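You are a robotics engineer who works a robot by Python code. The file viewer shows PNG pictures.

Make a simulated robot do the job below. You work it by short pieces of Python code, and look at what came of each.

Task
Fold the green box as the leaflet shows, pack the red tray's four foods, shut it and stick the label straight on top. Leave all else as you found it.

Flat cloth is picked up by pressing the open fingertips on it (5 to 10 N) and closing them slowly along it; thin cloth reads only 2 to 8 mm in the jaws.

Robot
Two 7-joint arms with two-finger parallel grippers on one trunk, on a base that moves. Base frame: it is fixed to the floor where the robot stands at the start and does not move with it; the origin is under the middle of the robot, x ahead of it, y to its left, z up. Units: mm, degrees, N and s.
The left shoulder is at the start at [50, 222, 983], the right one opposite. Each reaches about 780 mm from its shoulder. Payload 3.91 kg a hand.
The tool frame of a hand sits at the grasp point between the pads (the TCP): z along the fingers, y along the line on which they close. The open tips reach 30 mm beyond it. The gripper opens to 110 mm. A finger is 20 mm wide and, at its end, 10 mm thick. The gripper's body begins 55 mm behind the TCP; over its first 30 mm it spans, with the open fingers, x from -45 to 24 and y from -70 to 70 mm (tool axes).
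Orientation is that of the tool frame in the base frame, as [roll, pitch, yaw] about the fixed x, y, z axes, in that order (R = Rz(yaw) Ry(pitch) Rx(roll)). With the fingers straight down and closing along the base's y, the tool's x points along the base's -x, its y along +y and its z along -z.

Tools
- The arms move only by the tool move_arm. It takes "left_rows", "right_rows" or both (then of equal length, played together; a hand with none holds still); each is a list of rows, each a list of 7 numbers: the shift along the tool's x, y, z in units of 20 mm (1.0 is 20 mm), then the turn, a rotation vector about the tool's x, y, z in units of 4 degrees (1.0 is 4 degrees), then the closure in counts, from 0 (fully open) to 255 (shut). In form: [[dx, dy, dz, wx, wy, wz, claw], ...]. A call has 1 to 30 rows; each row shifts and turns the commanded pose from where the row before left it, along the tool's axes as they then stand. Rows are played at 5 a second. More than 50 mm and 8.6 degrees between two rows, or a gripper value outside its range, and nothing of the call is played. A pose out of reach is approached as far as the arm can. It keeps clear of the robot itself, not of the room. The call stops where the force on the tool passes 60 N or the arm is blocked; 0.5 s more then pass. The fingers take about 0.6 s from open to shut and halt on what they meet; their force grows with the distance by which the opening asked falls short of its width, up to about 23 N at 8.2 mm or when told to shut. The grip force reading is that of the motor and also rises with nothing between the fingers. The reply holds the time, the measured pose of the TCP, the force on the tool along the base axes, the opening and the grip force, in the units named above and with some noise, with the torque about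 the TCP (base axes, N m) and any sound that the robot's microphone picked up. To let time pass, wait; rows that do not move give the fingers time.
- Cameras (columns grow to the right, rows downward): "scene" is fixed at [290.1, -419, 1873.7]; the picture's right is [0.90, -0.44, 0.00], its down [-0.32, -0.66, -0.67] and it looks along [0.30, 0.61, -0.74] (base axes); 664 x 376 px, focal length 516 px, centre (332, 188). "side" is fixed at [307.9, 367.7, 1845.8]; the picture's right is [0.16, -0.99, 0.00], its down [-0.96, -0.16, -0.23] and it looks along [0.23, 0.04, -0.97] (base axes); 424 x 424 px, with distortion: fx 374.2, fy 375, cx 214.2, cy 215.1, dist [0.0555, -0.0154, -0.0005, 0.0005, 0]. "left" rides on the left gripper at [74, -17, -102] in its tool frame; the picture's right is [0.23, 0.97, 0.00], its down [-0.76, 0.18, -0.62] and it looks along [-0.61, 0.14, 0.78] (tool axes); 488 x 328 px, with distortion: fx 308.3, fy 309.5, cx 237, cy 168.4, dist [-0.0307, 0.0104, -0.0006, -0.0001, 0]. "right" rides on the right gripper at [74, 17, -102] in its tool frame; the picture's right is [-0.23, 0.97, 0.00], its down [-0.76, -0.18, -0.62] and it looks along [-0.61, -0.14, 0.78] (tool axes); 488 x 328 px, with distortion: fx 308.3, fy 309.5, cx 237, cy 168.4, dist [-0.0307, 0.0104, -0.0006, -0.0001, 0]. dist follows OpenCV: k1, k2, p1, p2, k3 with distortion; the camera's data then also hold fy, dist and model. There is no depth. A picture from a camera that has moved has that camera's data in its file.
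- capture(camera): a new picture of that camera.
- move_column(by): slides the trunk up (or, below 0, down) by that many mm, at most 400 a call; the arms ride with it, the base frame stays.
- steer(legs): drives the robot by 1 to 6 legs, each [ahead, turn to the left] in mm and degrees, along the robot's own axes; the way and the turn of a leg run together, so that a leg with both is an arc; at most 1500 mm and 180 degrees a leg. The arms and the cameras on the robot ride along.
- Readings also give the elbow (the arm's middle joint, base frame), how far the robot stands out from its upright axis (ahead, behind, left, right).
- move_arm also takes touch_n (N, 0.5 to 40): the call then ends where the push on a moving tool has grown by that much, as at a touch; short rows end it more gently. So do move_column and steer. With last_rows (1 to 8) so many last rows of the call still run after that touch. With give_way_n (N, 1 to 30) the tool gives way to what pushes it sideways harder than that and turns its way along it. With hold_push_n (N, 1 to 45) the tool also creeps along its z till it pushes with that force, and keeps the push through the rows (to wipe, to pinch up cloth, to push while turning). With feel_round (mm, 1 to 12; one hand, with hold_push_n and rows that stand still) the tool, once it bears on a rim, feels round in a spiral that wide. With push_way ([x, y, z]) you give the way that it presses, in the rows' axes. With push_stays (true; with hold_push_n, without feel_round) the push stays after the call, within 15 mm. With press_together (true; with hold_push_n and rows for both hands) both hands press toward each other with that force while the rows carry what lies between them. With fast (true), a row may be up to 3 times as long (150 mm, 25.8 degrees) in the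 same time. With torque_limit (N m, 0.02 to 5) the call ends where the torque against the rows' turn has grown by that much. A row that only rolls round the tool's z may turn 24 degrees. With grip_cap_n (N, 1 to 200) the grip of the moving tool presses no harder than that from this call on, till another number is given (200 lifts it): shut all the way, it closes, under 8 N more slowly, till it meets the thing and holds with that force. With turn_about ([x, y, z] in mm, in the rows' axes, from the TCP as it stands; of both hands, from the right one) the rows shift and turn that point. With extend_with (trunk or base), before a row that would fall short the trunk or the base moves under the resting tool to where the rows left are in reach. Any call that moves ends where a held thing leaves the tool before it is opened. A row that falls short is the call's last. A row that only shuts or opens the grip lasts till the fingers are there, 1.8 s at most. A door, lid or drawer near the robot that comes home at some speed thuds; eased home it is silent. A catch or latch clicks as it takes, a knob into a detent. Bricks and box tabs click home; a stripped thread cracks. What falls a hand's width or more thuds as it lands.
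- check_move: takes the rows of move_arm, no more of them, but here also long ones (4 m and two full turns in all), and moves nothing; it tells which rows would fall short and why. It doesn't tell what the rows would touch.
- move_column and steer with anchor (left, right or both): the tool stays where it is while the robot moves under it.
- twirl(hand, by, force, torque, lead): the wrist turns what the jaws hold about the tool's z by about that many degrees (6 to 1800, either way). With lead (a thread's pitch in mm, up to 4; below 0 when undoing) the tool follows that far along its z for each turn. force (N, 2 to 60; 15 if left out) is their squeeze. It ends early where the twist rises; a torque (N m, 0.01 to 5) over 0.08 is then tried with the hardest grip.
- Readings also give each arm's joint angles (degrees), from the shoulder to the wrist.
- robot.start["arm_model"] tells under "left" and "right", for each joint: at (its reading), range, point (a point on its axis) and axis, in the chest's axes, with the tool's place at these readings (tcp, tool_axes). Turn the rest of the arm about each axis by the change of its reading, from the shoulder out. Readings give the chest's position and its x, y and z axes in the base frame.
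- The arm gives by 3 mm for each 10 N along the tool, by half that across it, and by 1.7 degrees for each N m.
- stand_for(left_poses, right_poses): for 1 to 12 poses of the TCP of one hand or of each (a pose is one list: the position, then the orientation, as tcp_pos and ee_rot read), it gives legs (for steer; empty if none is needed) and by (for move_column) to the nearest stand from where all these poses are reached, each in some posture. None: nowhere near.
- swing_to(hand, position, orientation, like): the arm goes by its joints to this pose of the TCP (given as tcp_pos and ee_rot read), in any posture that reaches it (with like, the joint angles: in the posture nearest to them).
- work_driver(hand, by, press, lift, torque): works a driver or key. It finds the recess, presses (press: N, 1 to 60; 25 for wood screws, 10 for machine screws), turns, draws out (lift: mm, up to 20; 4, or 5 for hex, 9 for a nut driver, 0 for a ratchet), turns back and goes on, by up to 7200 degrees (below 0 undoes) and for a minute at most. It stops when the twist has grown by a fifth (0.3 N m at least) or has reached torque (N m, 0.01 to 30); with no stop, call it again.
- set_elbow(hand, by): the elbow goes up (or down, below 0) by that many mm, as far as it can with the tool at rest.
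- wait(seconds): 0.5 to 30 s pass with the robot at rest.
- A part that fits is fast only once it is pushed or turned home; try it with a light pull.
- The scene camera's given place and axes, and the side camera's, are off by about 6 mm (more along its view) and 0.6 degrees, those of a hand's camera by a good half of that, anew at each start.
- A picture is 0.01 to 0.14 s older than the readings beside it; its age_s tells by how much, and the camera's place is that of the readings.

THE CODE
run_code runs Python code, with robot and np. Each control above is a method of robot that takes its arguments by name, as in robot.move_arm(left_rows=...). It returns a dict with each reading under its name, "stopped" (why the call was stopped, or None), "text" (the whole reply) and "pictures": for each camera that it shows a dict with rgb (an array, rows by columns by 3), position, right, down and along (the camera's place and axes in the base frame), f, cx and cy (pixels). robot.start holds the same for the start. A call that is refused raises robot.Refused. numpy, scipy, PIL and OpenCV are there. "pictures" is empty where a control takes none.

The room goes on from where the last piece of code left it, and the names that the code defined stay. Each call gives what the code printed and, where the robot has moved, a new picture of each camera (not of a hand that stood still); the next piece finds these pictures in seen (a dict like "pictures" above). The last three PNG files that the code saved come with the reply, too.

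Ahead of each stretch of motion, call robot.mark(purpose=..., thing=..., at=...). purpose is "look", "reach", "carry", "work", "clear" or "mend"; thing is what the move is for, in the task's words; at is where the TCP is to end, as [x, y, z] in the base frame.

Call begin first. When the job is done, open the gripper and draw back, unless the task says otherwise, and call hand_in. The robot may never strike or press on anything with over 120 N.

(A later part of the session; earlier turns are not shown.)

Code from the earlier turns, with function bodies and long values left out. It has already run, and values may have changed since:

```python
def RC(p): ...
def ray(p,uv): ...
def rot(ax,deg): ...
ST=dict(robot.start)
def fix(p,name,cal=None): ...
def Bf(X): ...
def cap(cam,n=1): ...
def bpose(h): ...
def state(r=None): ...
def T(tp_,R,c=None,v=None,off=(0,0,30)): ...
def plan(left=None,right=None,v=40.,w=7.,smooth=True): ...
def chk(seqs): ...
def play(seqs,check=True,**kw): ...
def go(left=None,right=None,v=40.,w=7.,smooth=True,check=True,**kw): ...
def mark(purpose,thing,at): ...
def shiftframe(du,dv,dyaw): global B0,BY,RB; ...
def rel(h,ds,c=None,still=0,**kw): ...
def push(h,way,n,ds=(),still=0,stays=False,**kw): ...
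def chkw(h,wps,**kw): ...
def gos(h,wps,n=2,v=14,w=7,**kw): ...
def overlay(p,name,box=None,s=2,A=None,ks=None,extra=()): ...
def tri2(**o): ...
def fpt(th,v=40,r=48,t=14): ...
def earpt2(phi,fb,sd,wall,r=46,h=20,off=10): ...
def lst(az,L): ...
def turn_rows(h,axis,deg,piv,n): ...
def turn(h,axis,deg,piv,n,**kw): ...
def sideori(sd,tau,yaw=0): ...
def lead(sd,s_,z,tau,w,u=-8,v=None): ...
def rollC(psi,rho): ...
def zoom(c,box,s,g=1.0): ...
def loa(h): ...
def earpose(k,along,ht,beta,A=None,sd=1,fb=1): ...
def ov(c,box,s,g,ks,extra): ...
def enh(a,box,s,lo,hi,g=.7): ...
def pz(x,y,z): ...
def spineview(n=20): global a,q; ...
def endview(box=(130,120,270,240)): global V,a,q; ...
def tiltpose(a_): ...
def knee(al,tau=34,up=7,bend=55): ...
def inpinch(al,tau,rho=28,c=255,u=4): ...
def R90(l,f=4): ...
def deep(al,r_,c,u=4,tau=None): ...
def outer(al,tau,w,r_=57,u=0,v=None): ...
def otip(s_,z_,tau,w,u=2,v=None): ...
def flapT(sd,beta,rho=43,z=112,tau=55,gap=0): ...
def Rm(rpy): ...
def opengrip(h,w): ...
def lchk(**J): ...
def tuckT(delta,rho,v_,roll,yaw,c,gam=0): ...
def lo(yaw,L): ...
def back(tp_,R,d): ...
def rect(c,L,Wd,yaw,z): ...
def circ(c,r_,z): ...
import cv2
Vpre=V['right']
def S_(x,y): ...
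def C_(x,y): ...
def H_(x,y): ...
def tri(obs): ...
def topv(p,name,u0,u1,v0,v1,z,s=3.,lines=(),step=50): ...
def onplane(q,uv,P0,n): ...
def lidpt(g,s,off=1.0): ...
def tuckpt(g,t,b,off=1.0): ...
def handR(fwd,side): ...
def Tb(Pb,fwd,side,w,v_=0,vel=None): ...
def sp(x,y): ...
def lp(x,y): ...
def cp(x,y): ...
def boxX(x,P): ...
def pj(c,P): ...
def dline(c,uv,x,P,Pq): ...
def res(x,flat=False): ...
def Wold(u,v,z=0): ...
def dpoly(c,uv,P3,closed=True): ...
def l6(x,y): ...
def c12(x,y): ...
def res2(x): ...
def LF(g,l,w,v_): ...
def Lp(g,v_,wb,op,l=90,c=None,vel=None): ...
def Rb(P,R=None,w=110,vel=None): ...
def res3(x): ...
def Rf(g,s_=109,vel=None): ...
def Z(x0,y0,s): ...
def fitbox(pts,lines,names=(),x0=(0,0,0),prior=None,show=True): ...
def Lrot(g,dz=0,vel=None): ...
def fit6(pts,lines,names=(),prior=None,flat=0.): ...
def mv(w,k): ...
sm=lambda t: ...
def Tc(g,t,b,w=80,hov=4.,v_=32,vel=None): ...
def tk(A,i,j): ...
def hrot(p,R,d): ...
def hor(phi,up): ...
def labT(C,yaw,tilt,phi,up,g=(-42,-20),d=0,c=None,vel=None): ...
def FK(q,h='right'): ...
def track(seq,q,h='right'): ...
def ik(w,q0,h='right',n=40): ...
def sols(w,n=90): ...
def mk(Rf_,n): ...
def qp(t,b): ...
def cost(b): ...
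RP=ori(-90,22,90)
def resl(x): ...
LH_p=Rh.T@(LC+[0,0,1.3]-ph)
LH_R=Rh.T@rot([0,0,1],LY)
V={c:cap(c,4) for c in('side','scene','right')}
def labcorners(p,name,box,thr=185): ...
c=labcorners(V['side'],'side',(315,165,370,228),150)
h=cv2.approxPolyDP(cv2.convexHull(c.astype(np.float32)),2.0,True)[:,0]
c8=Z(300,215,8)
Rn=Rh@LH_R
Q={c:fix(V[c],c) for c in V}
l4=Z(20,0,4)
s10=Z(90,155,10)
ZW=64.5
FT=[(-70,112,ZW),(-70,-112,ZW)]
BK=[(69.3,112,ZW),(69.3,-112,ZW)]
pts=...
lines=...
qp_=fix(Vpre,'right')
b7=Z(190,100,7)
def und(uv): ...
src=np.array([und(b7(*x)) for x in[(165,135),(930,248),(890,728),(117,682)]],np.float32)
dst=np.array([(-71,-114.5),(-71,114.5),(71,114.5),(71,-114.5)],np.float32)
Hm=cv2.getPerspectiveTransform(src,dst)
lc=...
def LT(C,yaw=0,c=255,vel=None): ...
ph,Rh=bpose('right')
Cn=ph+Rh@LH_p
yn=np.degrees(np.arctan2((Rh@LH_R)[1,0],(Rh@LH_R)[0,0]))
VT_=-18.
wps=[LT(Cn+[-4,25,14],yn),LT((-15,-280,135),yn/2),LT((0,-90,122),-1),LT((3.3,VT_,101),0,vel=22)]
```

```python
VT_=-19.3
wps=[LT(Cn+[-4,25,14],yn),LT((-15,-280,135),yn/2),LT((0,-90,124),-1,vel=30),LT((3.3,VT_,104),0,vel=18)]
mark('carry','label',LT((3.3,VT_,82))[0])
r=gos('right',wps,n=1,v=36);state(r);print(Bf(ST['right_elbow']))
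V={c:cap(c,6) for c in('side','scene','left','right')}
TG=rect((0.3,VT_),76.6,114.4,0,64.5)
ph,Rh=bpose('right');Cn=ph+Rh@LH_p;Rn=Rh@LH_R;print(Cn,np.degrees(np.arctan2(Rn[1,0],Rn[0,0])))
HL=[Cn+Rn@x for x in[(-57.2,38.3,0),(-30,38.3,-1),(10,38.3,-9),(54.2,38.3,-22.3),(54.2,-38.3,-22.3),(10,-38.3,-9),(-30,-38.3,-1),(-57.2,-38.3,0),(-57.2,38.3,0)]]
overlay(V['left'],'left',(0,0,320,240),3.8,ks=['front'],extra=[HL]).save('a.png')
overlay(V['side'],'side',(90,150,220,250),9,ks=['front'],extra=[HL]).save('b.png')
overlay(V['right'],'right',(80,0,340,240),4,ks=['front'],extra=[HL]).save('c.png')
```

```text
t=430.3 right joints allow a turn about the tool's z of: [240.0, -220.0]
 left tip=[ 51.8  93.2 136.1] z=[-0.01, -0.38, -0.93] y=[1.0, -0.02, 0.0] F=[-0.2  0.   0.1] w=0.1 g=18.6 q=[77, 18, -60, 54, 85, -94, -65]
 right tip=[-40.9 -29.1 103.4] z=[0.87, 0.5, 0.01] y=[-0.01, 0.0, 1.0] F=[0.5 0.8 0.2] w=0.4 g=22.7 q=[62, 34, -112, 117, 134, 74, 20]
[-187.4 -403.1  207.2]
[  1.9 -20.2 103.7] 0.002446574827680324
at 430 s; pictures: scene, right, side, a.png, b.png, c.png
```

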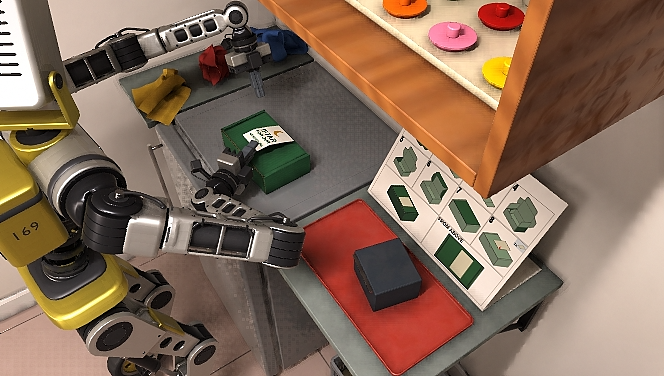

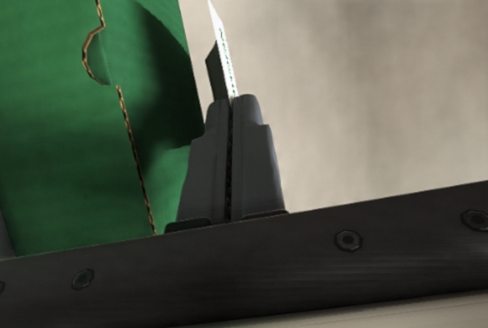

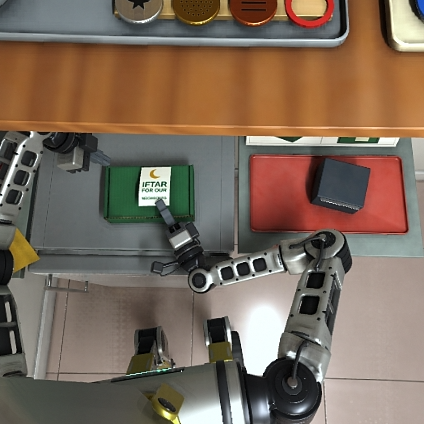

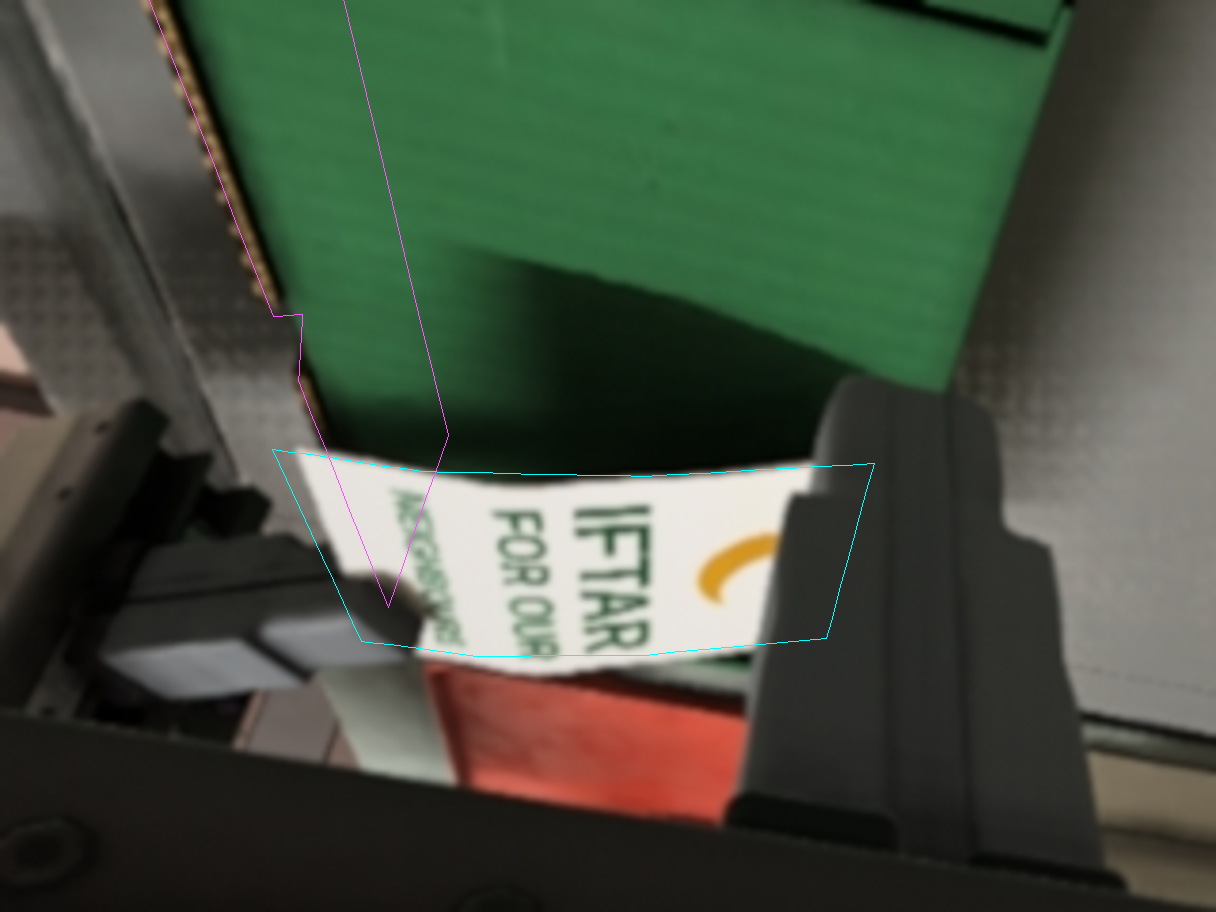

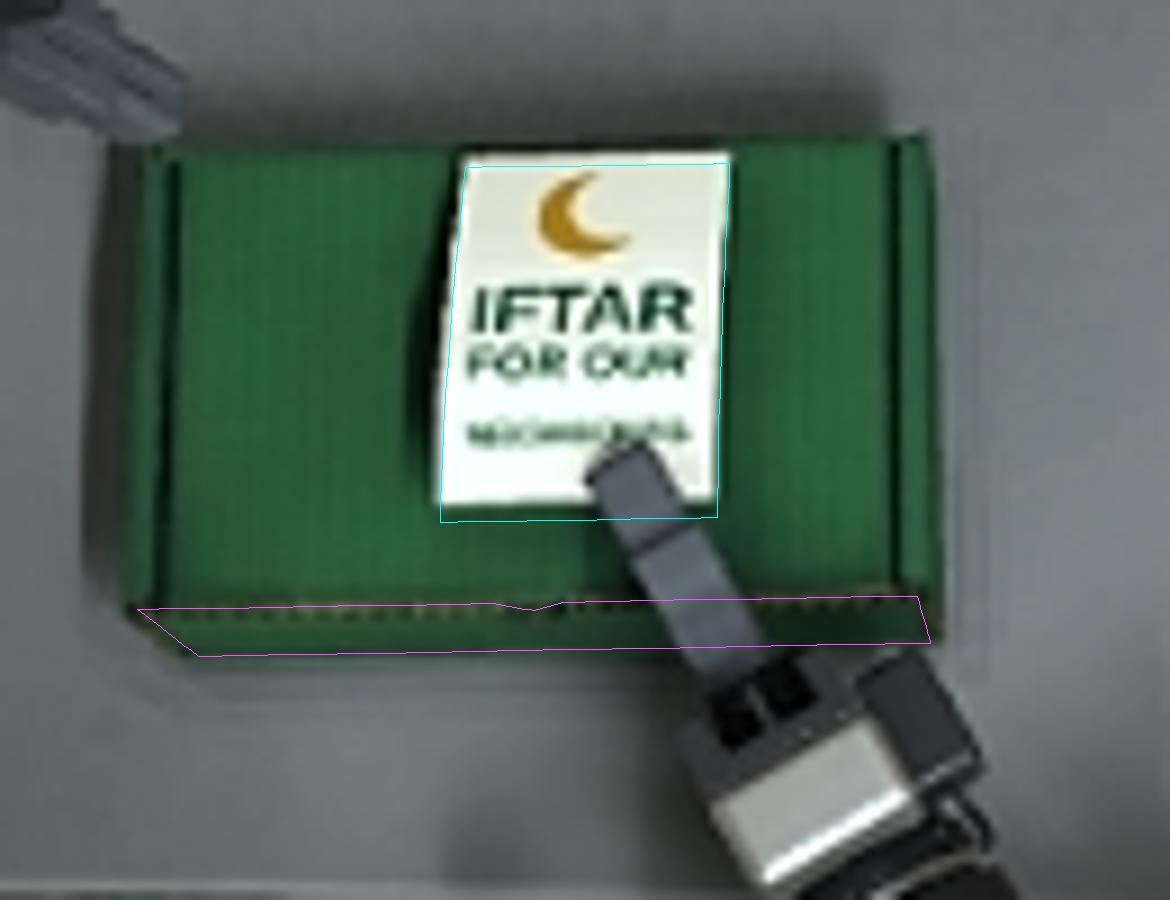

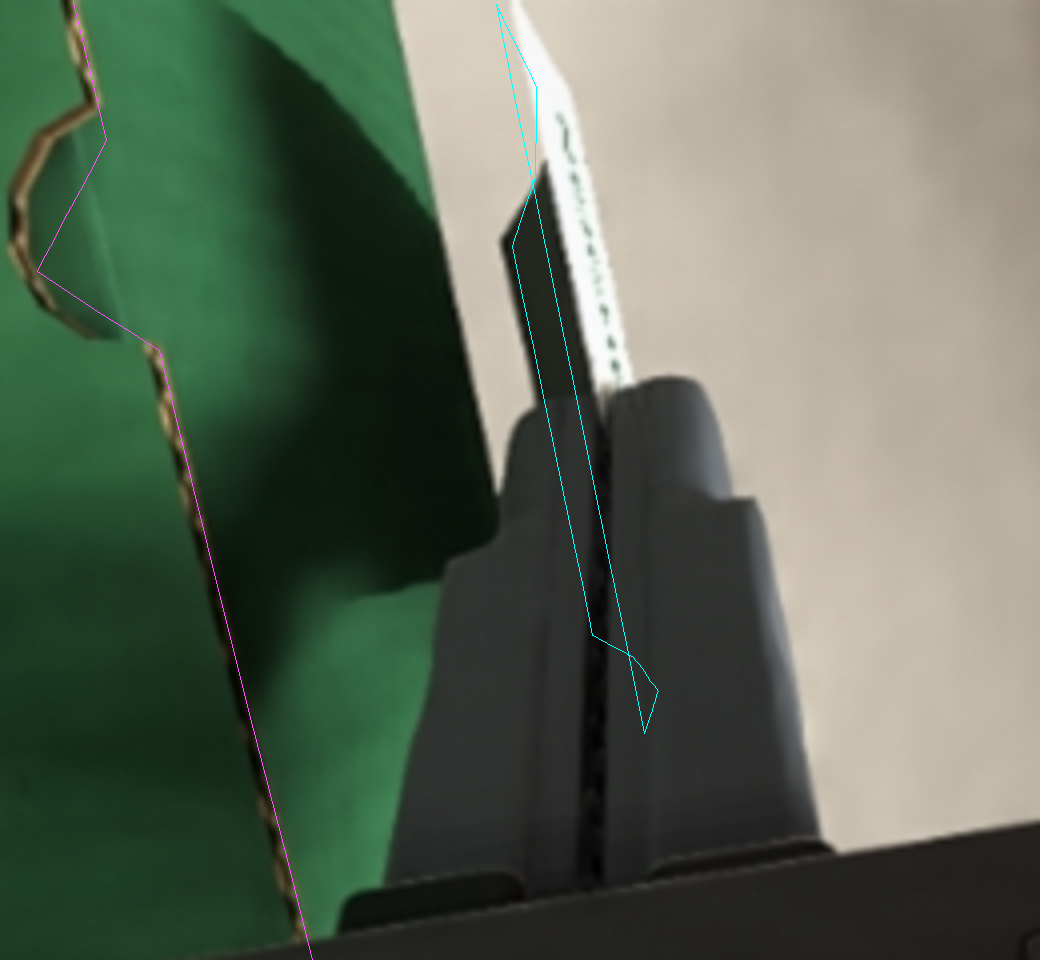

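```python
rw=[LT((1.2,VT_-.2,92),0,vel=7),LT((0.2,VT_-.2,82),0,vel=3.5)]
lw=[T((46,10,122),RP,255,v=30),T((43,-25,92),RP,255,v=20)]
s=plan(left=lw,right=rw);print(len(s['left']),chk(s))
mark('carry','label',rw[-1][0])
r=play(s);state(r)
V={c:cap(c,5) for c in('side','scene','left','right')}
overlay(V['left'],'left',(0,0,400,240),3,ks=['front'],extra=[TG]).save('a.png')
overlay(V['side'],'side',(90,150,220,250),9,ks=['front'],extra=[TG]).save('b.png')
enh(V['right']['rgb'],(120,0,340,240),4,0,200,.7).save('c.png')
```

```text
6 every row is in reach
t=431.8 left joints allow a turn about the tool's z of: [110.0, -230.0] | right joints allow a turn about the tool's z of: [230.0, -220.0]
 left tip=[ 42.5 -23.5  91.2] z=[-0.0, -0.38, -0.93] y=[1.0, -0.01, -0.0] F=[ 0.2  0.4 -0.6] w=0.1 g=18.0 q=[73, 6, -63, 54, 79, -87, -55]
 right tip=[-41.8 -29.   82.5] z=[0.87, 0.5, 0.0] y=[-0.01, 0.01, 1.0] F=[ 0.1 -0.4  0. ] w=0.4 g=23.1 q=[60, 33, -112, 114, 131, 73, 21]
at 432 s; pictures: scene, right, left, side, a.png, b.png, c.png
```

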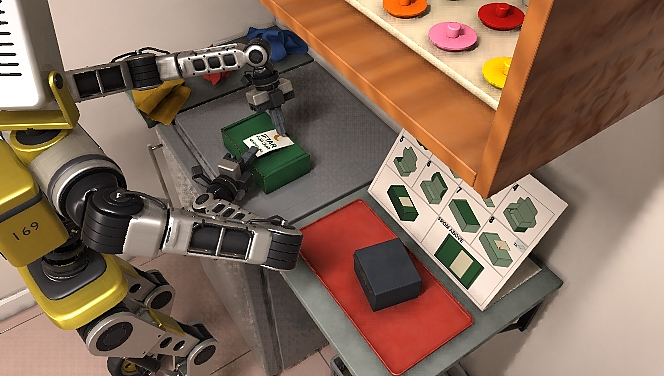

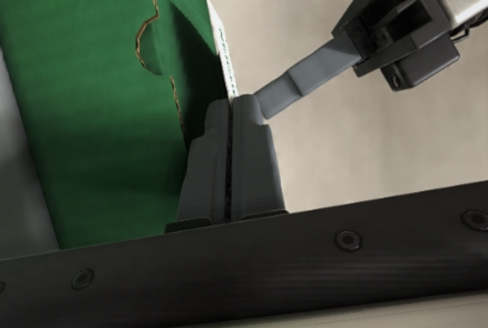

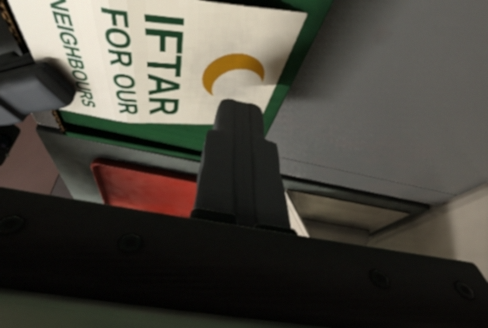

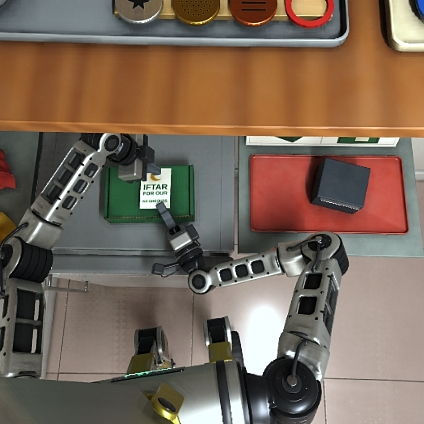

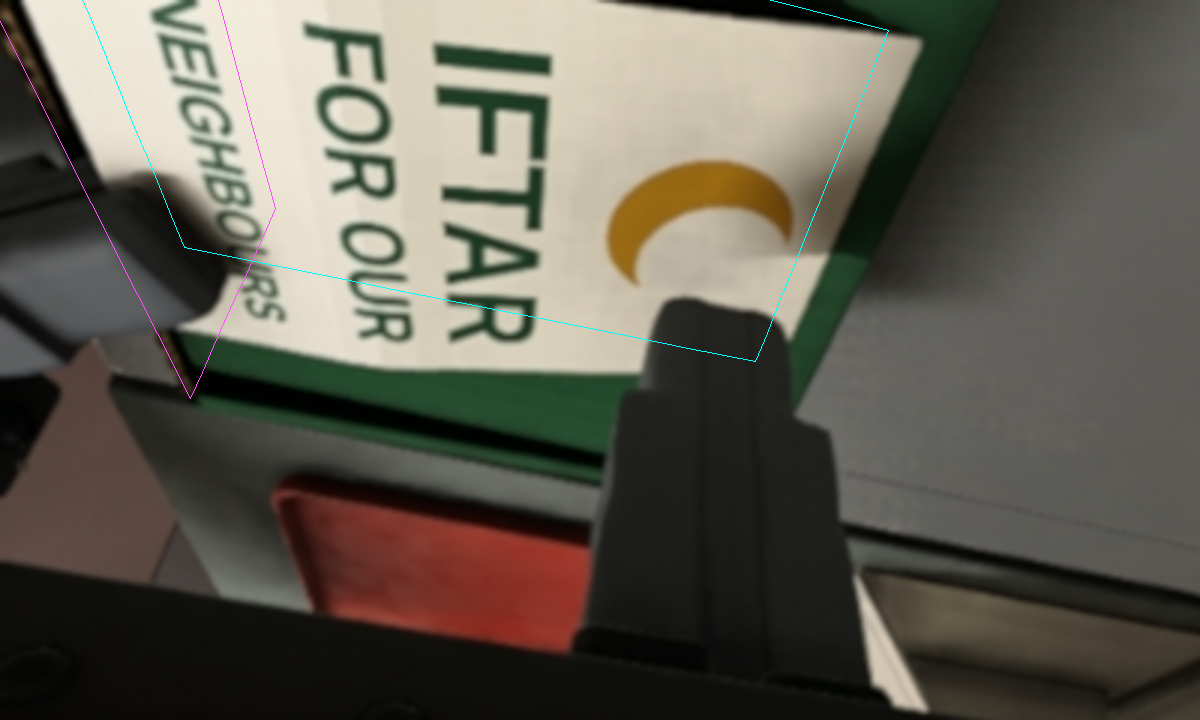

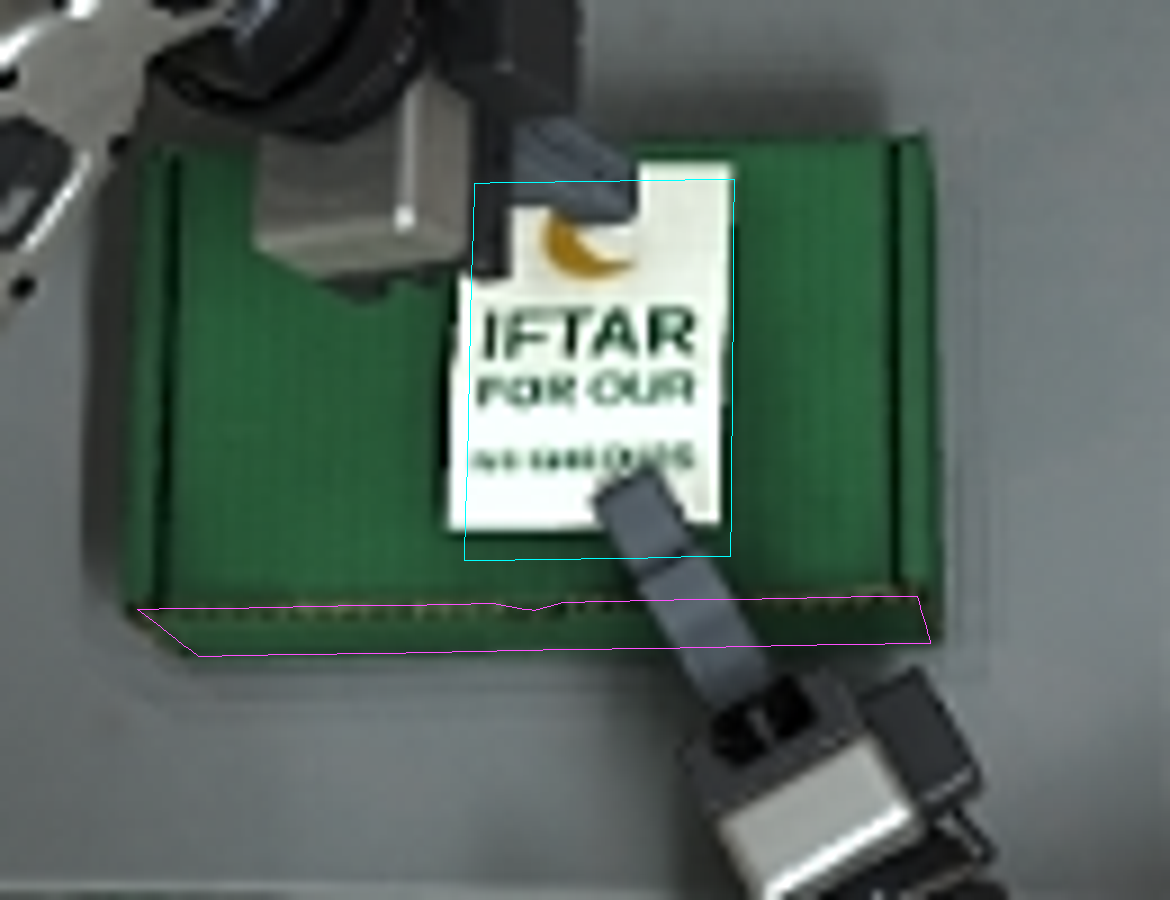

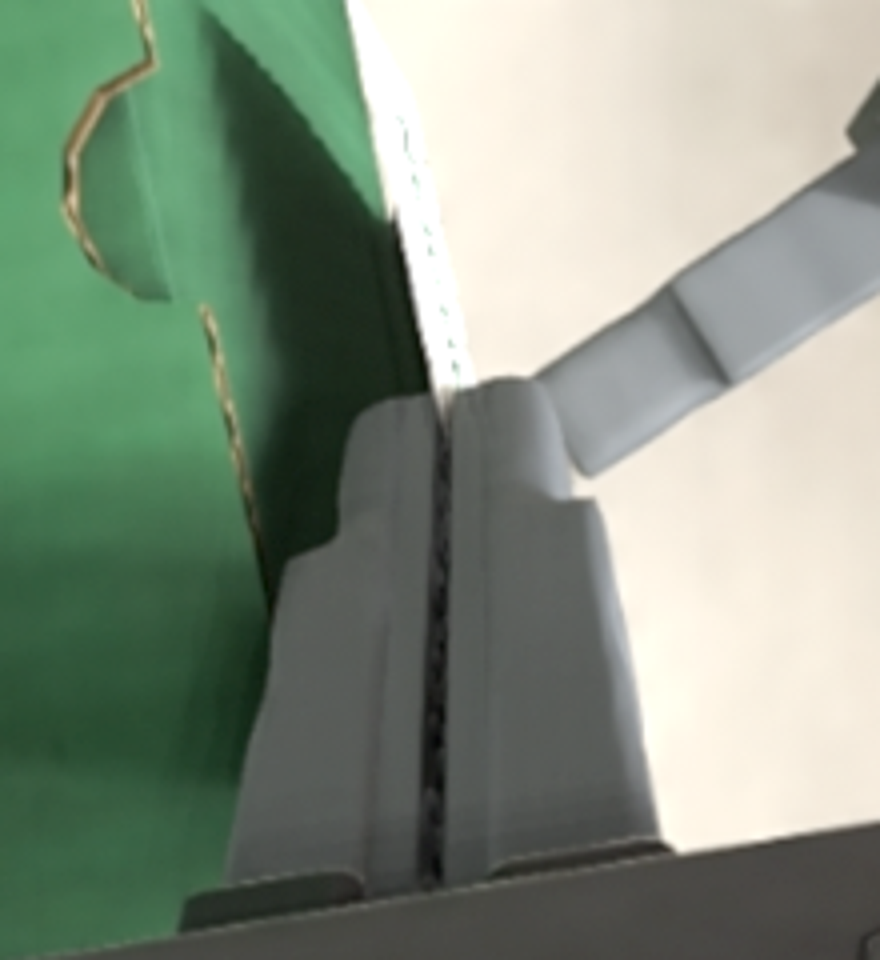

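```python
pl,Rl=bpose('left');pr,Rr=bpose('right')
sq={'left':[(pl+[1,-1,-8],Rl,255),(pl+[2,-1.5,-15],Rl,255)],'right':[(pr+[-2.2,-.3,0],Rr,255),(pr+[-3.8,-.5,0],Rr,255)]}
mark('work','label',sq['left'][-1][0]+[0,0,-8])
r=play(sq);state(r)
V={c:cap(c,5) for c in('side','left')}
overlay(V['left'],'left',(0,0,400,240),3,ks=['front'],extra=[TG]).save('a.png')
overlay(V['side'],'side',(90,150,220,250),9,ks=['front'],extra=[TG]).save('b.png')
```

```text
t=432.8 left joints allow a turn about the tool's z of: [110.0, -230.0] | right joints allow a turn about the tool's z of: [230.0, -220.0]
 left tip=[ 45.  -27.8  77.7] z=[-0.0, -0.38, -0.93] y=[1.0, -0.0, -0.0] F=[-0.7 -0.3  0.5] w=0.1 g=17.8 q=[72, 5, -65, 52, 80, -84, -55]
 right tip=[-45.7 -28.6  84.1] z=[0.87, 0.5, 0.0] y=[-0.01, 0.01, 1.0] F=[-0.6 -0.1  0.2] w=0.4 g=22.4 q=[60, 33, -114, 115, 131, 74, 22]
at 433 s; pictures: scene, right, left, side, a.png, b.png
```

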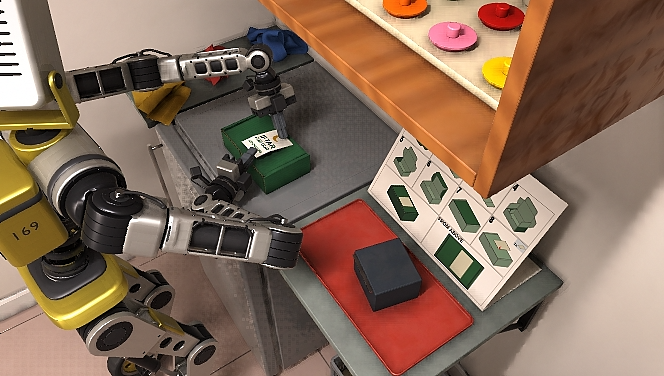

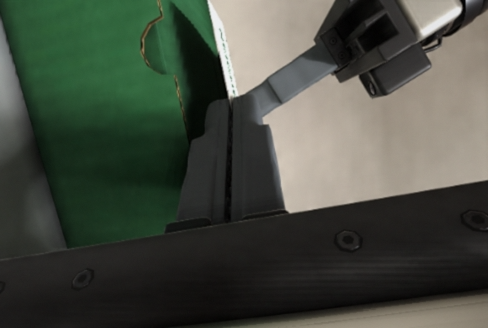

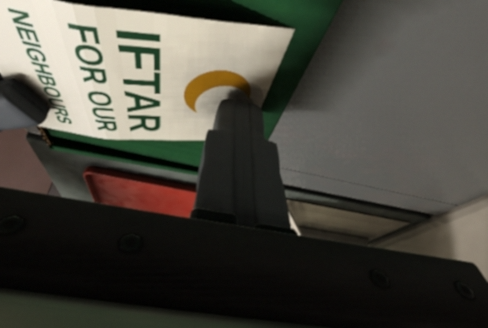

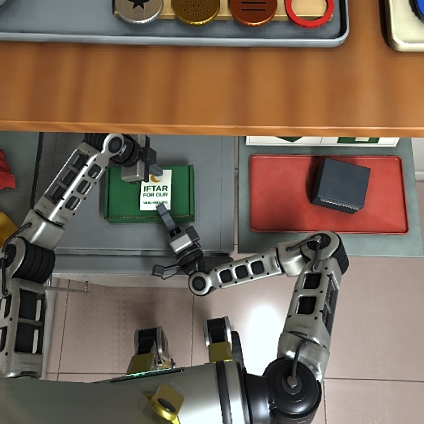

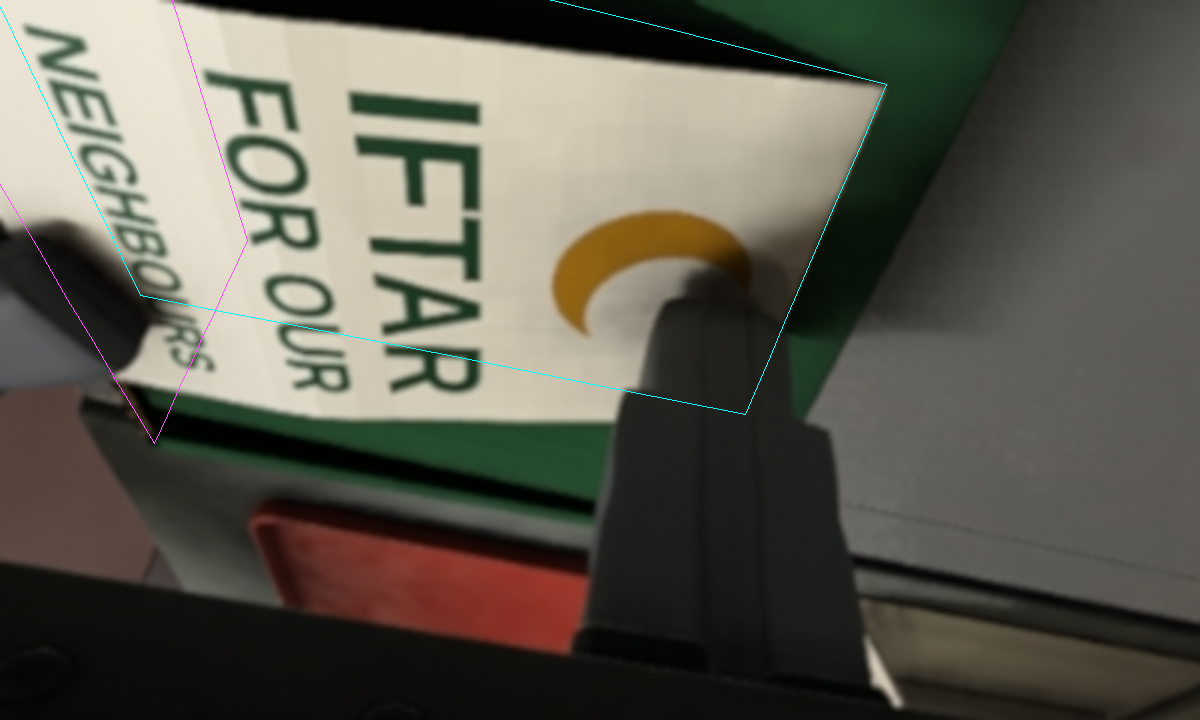

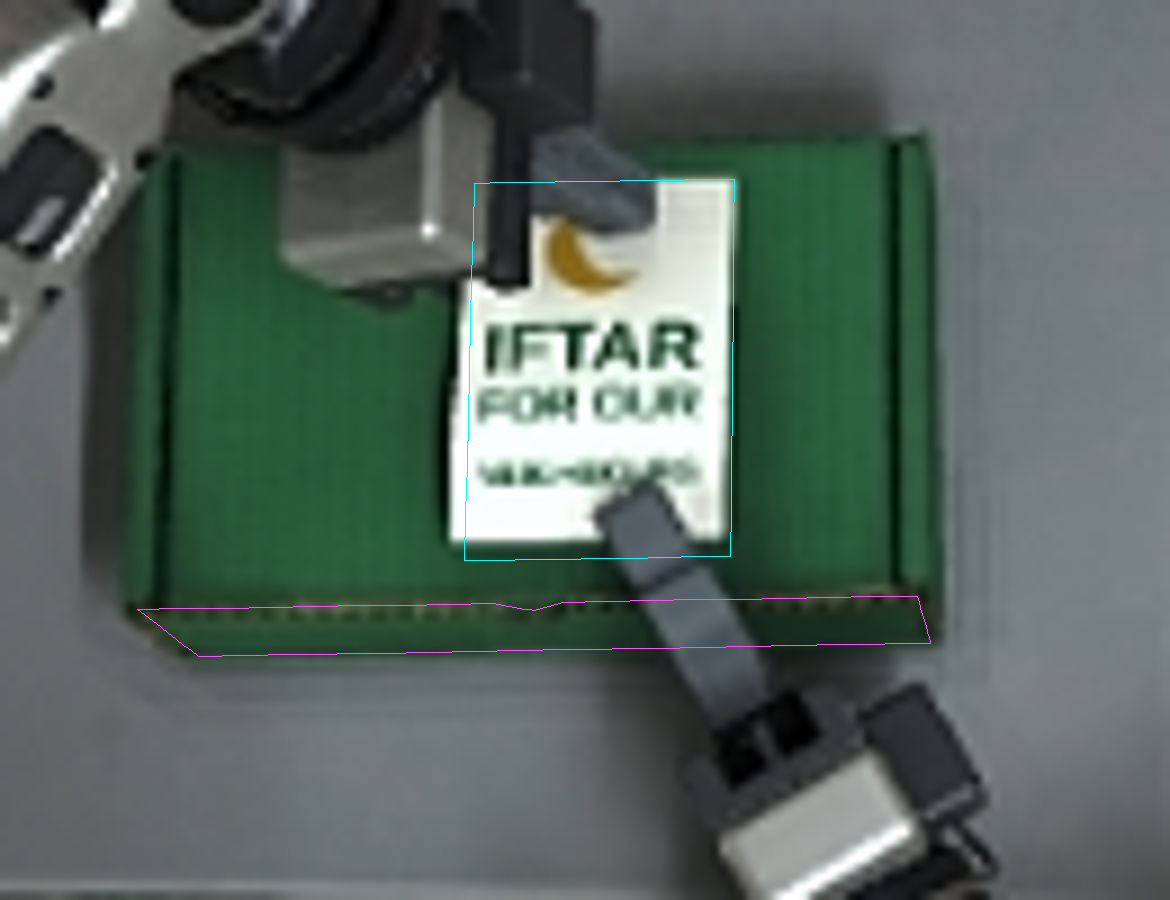

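```python
r=rel('left',[(0,1,-4),(0,1,-3),(0,0,-2),(0,0,-2),(0,0,-2)],touch_n=2.5);state(r)
r=push('left',(0,0,-1),9,still=4,stays=True);state(r)
V={c:cap(c,4) for c in('side','left','right')}
overlay(V['left'],'left',(0,0,400,240),3,ks=['front'],extra=[TG]).save('a.png')
overlay(V['side'],'side',(90,150,220,250),9,ks=['front'],extra=[TG]).save('b.png')
```

```text
t=434.0 left joints allow a turn about the tool's z of: [110.0, -230.0] | stopped in row 4 (left hand): the force on the tool changed by as much as was asked; the commanded pose now lies on the row's line, as far along as the tool got
 left tip=[ 44.8 -24.8  72.2] z=[-0.0, -0.38, -0.93] y=[1.0, -0.0, -0.0] F=[-0.3  0.2  1.3] w=0.1 g=18.4 q=[72, 6, -65, 53, 80, -84, -56]
 right tip=[-45.5 -28.4  84.2] z=[0.87, 0.5, 0.0] y=[-0.01, 0.01, 1.0] F=[ 0.   0.2 -0.7] w=0.4 g=22.9 q=[60, 32, -114, 115, 132, 74, 22]
t=435.0 left joints allow a turn about the tool's z of: [110.0, -230.0]
 left tip=[ 45.2 -24.5  69.8] z=[0.0, -0.38, -0.93] y=[1.0, -0.0, 0.0] F=[-1.9  1.8 10.3] w=0.1 g=18.1 q=[72, 6, -64, 52, 80, -84, -56]
 right tip=[-44.  -29.5  82.3] z=[0.87, 0.5, 0.0] y=[-0.01, 0.01, 1.0] F=[ 2.9 -0.  -1.4] w=0.4 g=23.1 q=[60, 32, -114, 114, 132, 74, 22]
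at 435 s; pictures: scene, left, side, a.png, b.png
```

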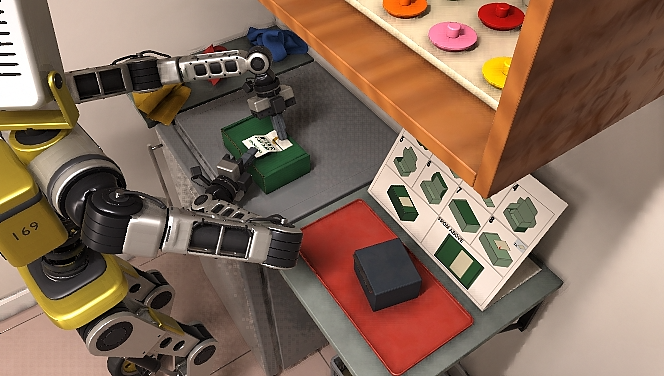

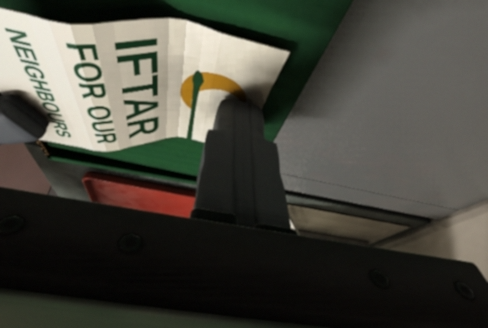

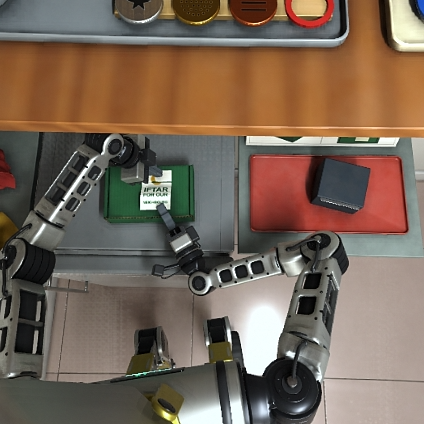

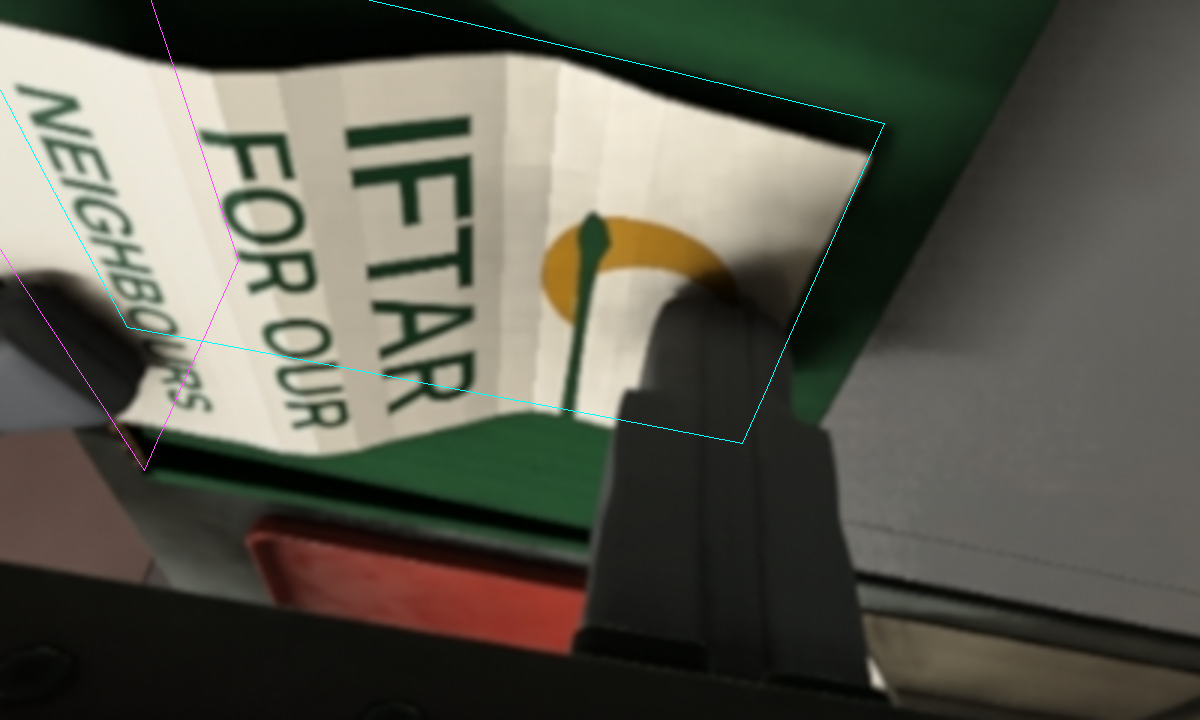

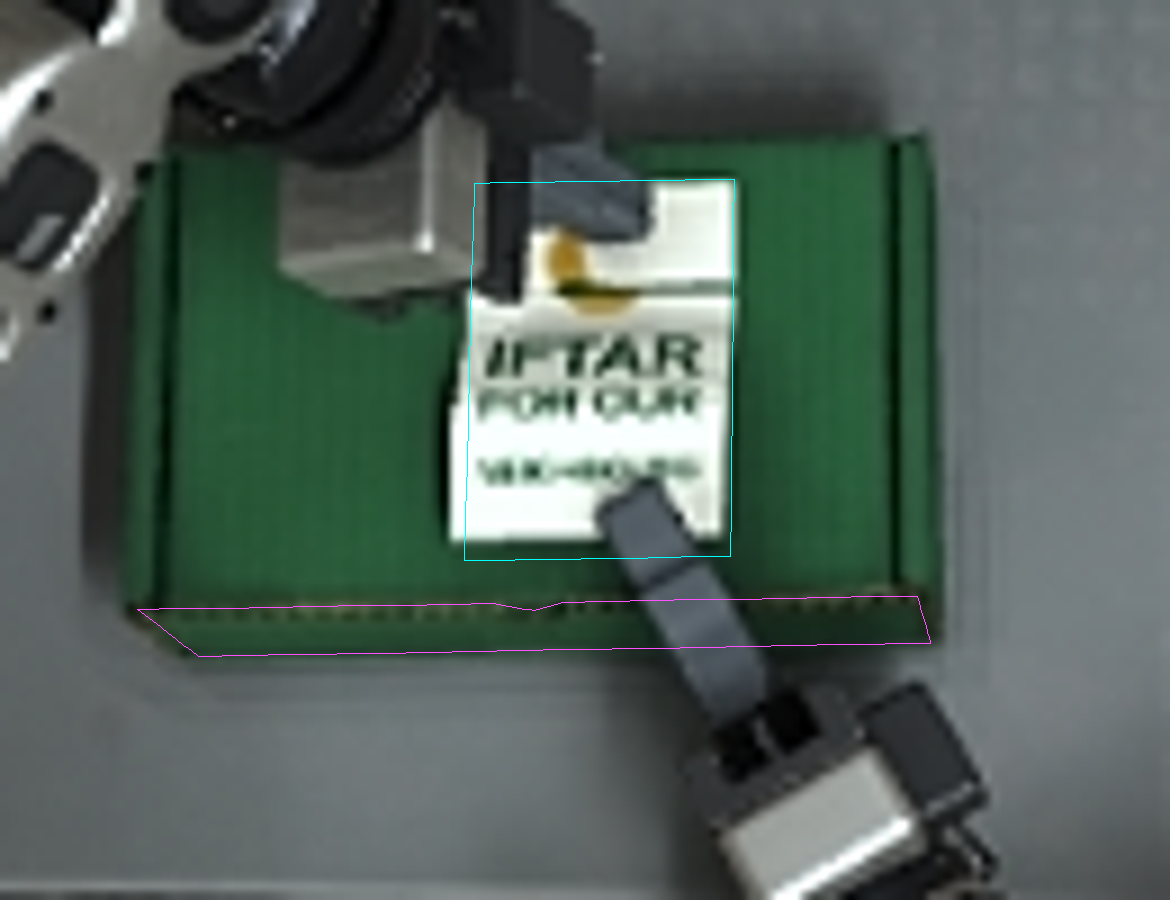

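```python
mark('clear','label',bpose('right')[0]+[-45,-8,2])
r=opengrip('right',6)
r=rel('right',[(-6,-1,1.5),(-10,-2,0.5),(-13,-2,0),(-15,-2,0)]);state(r)
V={c:cap(c,4) for c in('side','left','right')}
overlay(V['left'],'left',(0,0,400,240),3,ks=['front'],extra=[TG]).save('a.png')
overlay(V['side'],'side',(90,150,220,250),9,ks=['front'],extra=[TG]).save('b.png')
enh(V['right']['rgb'],(120,0,340,240),4,0,200,.7).save('c.png')
```

```text
t=437.2 right joints allow a turn about the tool's z of: [200.0, -210.0]
 left tip=[ 45.5 -24.6  69.8] z=[0.0, -0.38, -0.93] y=[1.0, -0.0, 0.0] F=[-0.8  1.5  8.2] w=0.1 g=18.0 q=[72, 6, -64, 53, 80, -84, -56]
 right tip=[-88.4 -36.3  84.5] z=[0.87, 0.5, 0.0] y=[-0.01, 0.01, 1.0] F=[ 0.1 -0.6  0.2] w=6.6 g=0.0 q=[58, 33, -116, 121, 128, 81, 18]
at 437 s; pictures: scene, right, side, a.png, b.png, c.png
```

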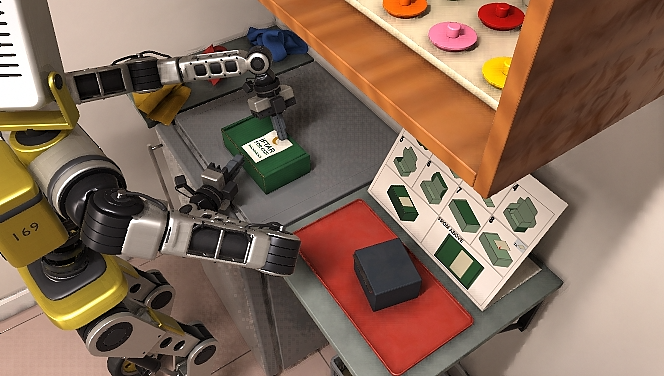

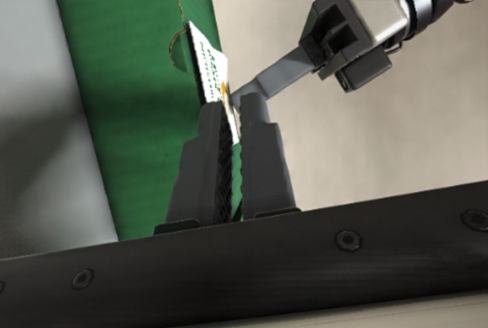

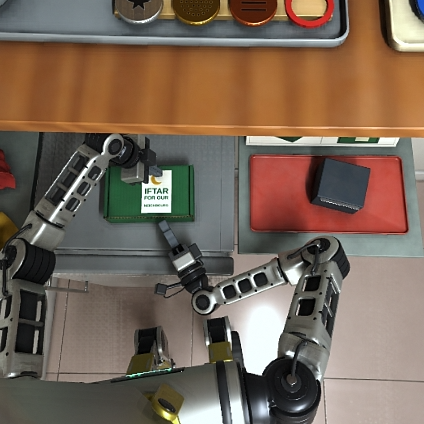

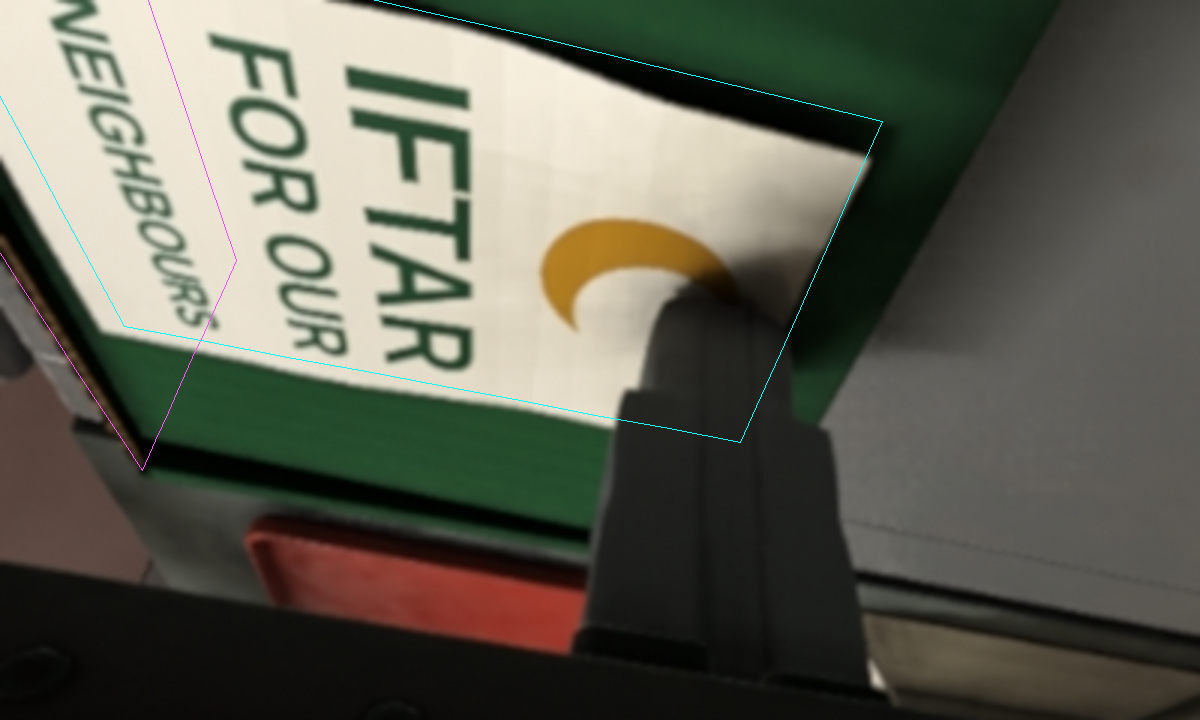

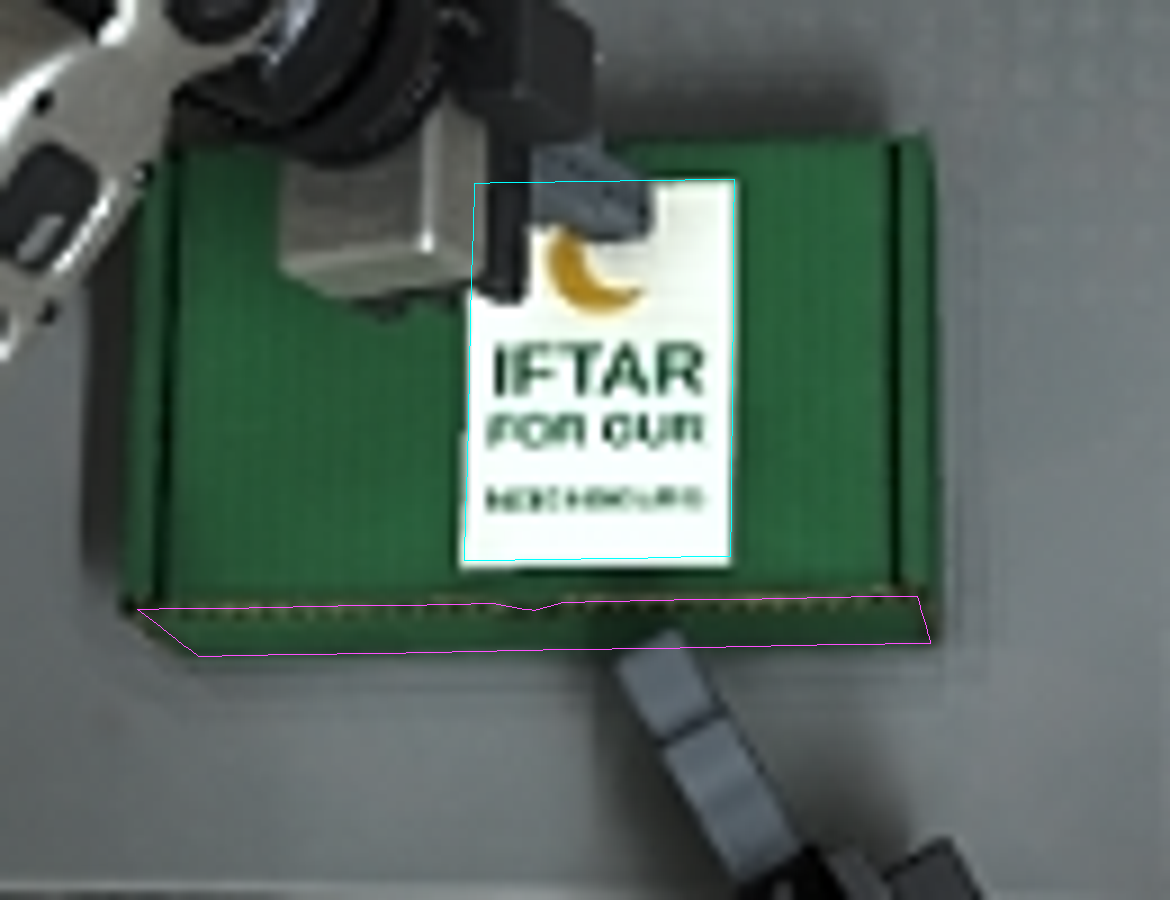

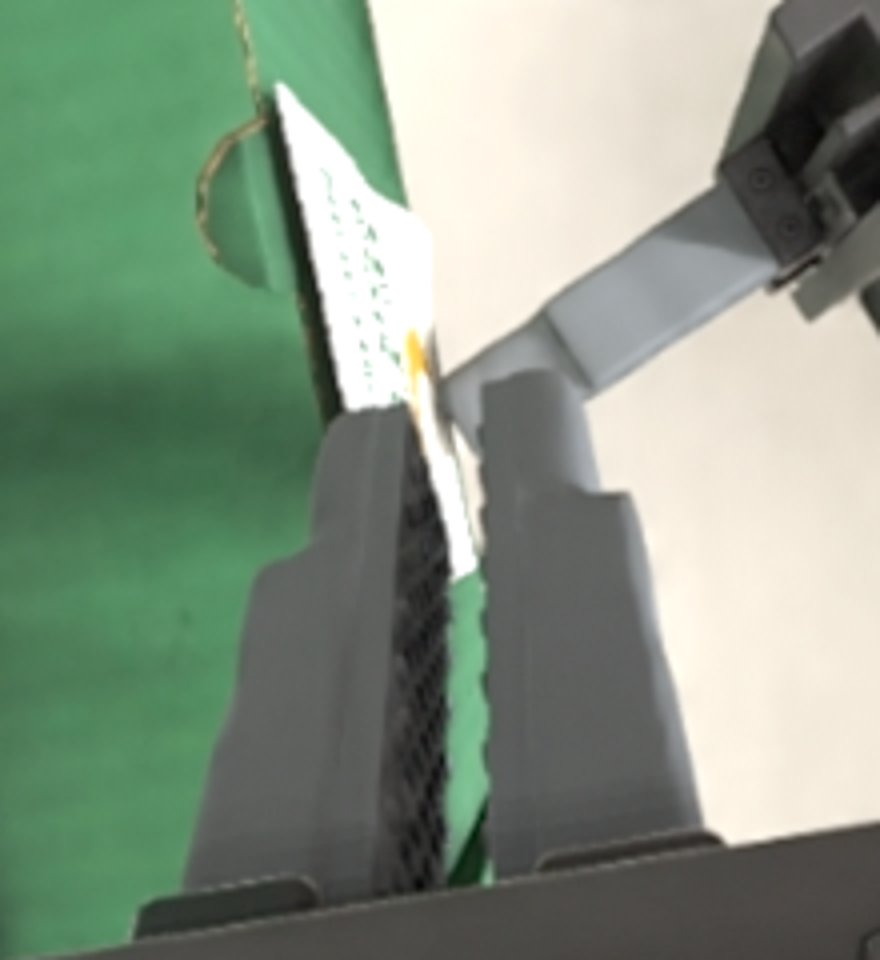

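```python
pr,Rr=bpose('right')
wps=[T((-86,-26,70),Rr,255,v=12),T((-77.0,-16,65),Rr,255,v=8)]
mark('work','label',wps[-1][0])
r=go(right=wps);state(r)
ds=[(-d,0,-d*0.02) for d in(5,8,10,10,10,10,10,10,10,7,4)]
mark('work','label',bpose('left')[0]+np.sum(ds,0))
r=push('left',(0,0,-1),8,ds=ds,still=1);state(r)
V={c:cap(c,4) for c in('side','left','right')}
overlay(V['left'],'left',(88,0,488,240),3,ks=['front'],extra=[TG]).save('a.png')
overlay(V['side'],'side',(90,150,220,250),9,ks=['front'],extra=[TG]).save('b.png')
enh(V['right']['rgb'],(120,0,340,240),4,0,200,.7).save('c.png')
```

```text
t=438.5 right joints allow a turn about the tool's z of: [190.0, -210.0]
 left tip=[ 45.5 -24.6  69.8] z=[0.0, -0.38, -0.93] y=[1.0, -0.0, 0.0] F=[-0.3  1.8  8.2] w=0.1 g=18.1 q=[72, 6, -64, 53, 80, -84, -56]
 right tip=[-78.4 -17.   64.7] z=[0.87, 0.5, 0.0] y=[-0.01, 0.01, 1.0] F=[-0.  -0.8 -0.2] w=0.0 g=18.2 q=[56, 29, -115, 114, 129, 79, 19]
t=441.1 left joints allow a turn about the tool's z of: [130.0, -230.0]
 left tip=[-47.7 -23.8  67.1] z=[0.01, -0.38, -0.93] y=[1.0, 0.0, 0.01] F=[ 3.6 -0.4  7.2] w=0.1 g=17.6 q=[63, 19, -65, 87, 76, -85, -37]
 right tip=[-79.4 -15.9  66.3] z=[0.87, 0.5, 0.0] y=[-0.01, 0.01, 1.0] F=[-2.6  0.8  0.8] w=0.0 g=18.8 q=[56, 29, -115, 114, 128, 79, 19]
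at 441 s; pictures: scene, right, left, side, a.png, b.png, c.png
```

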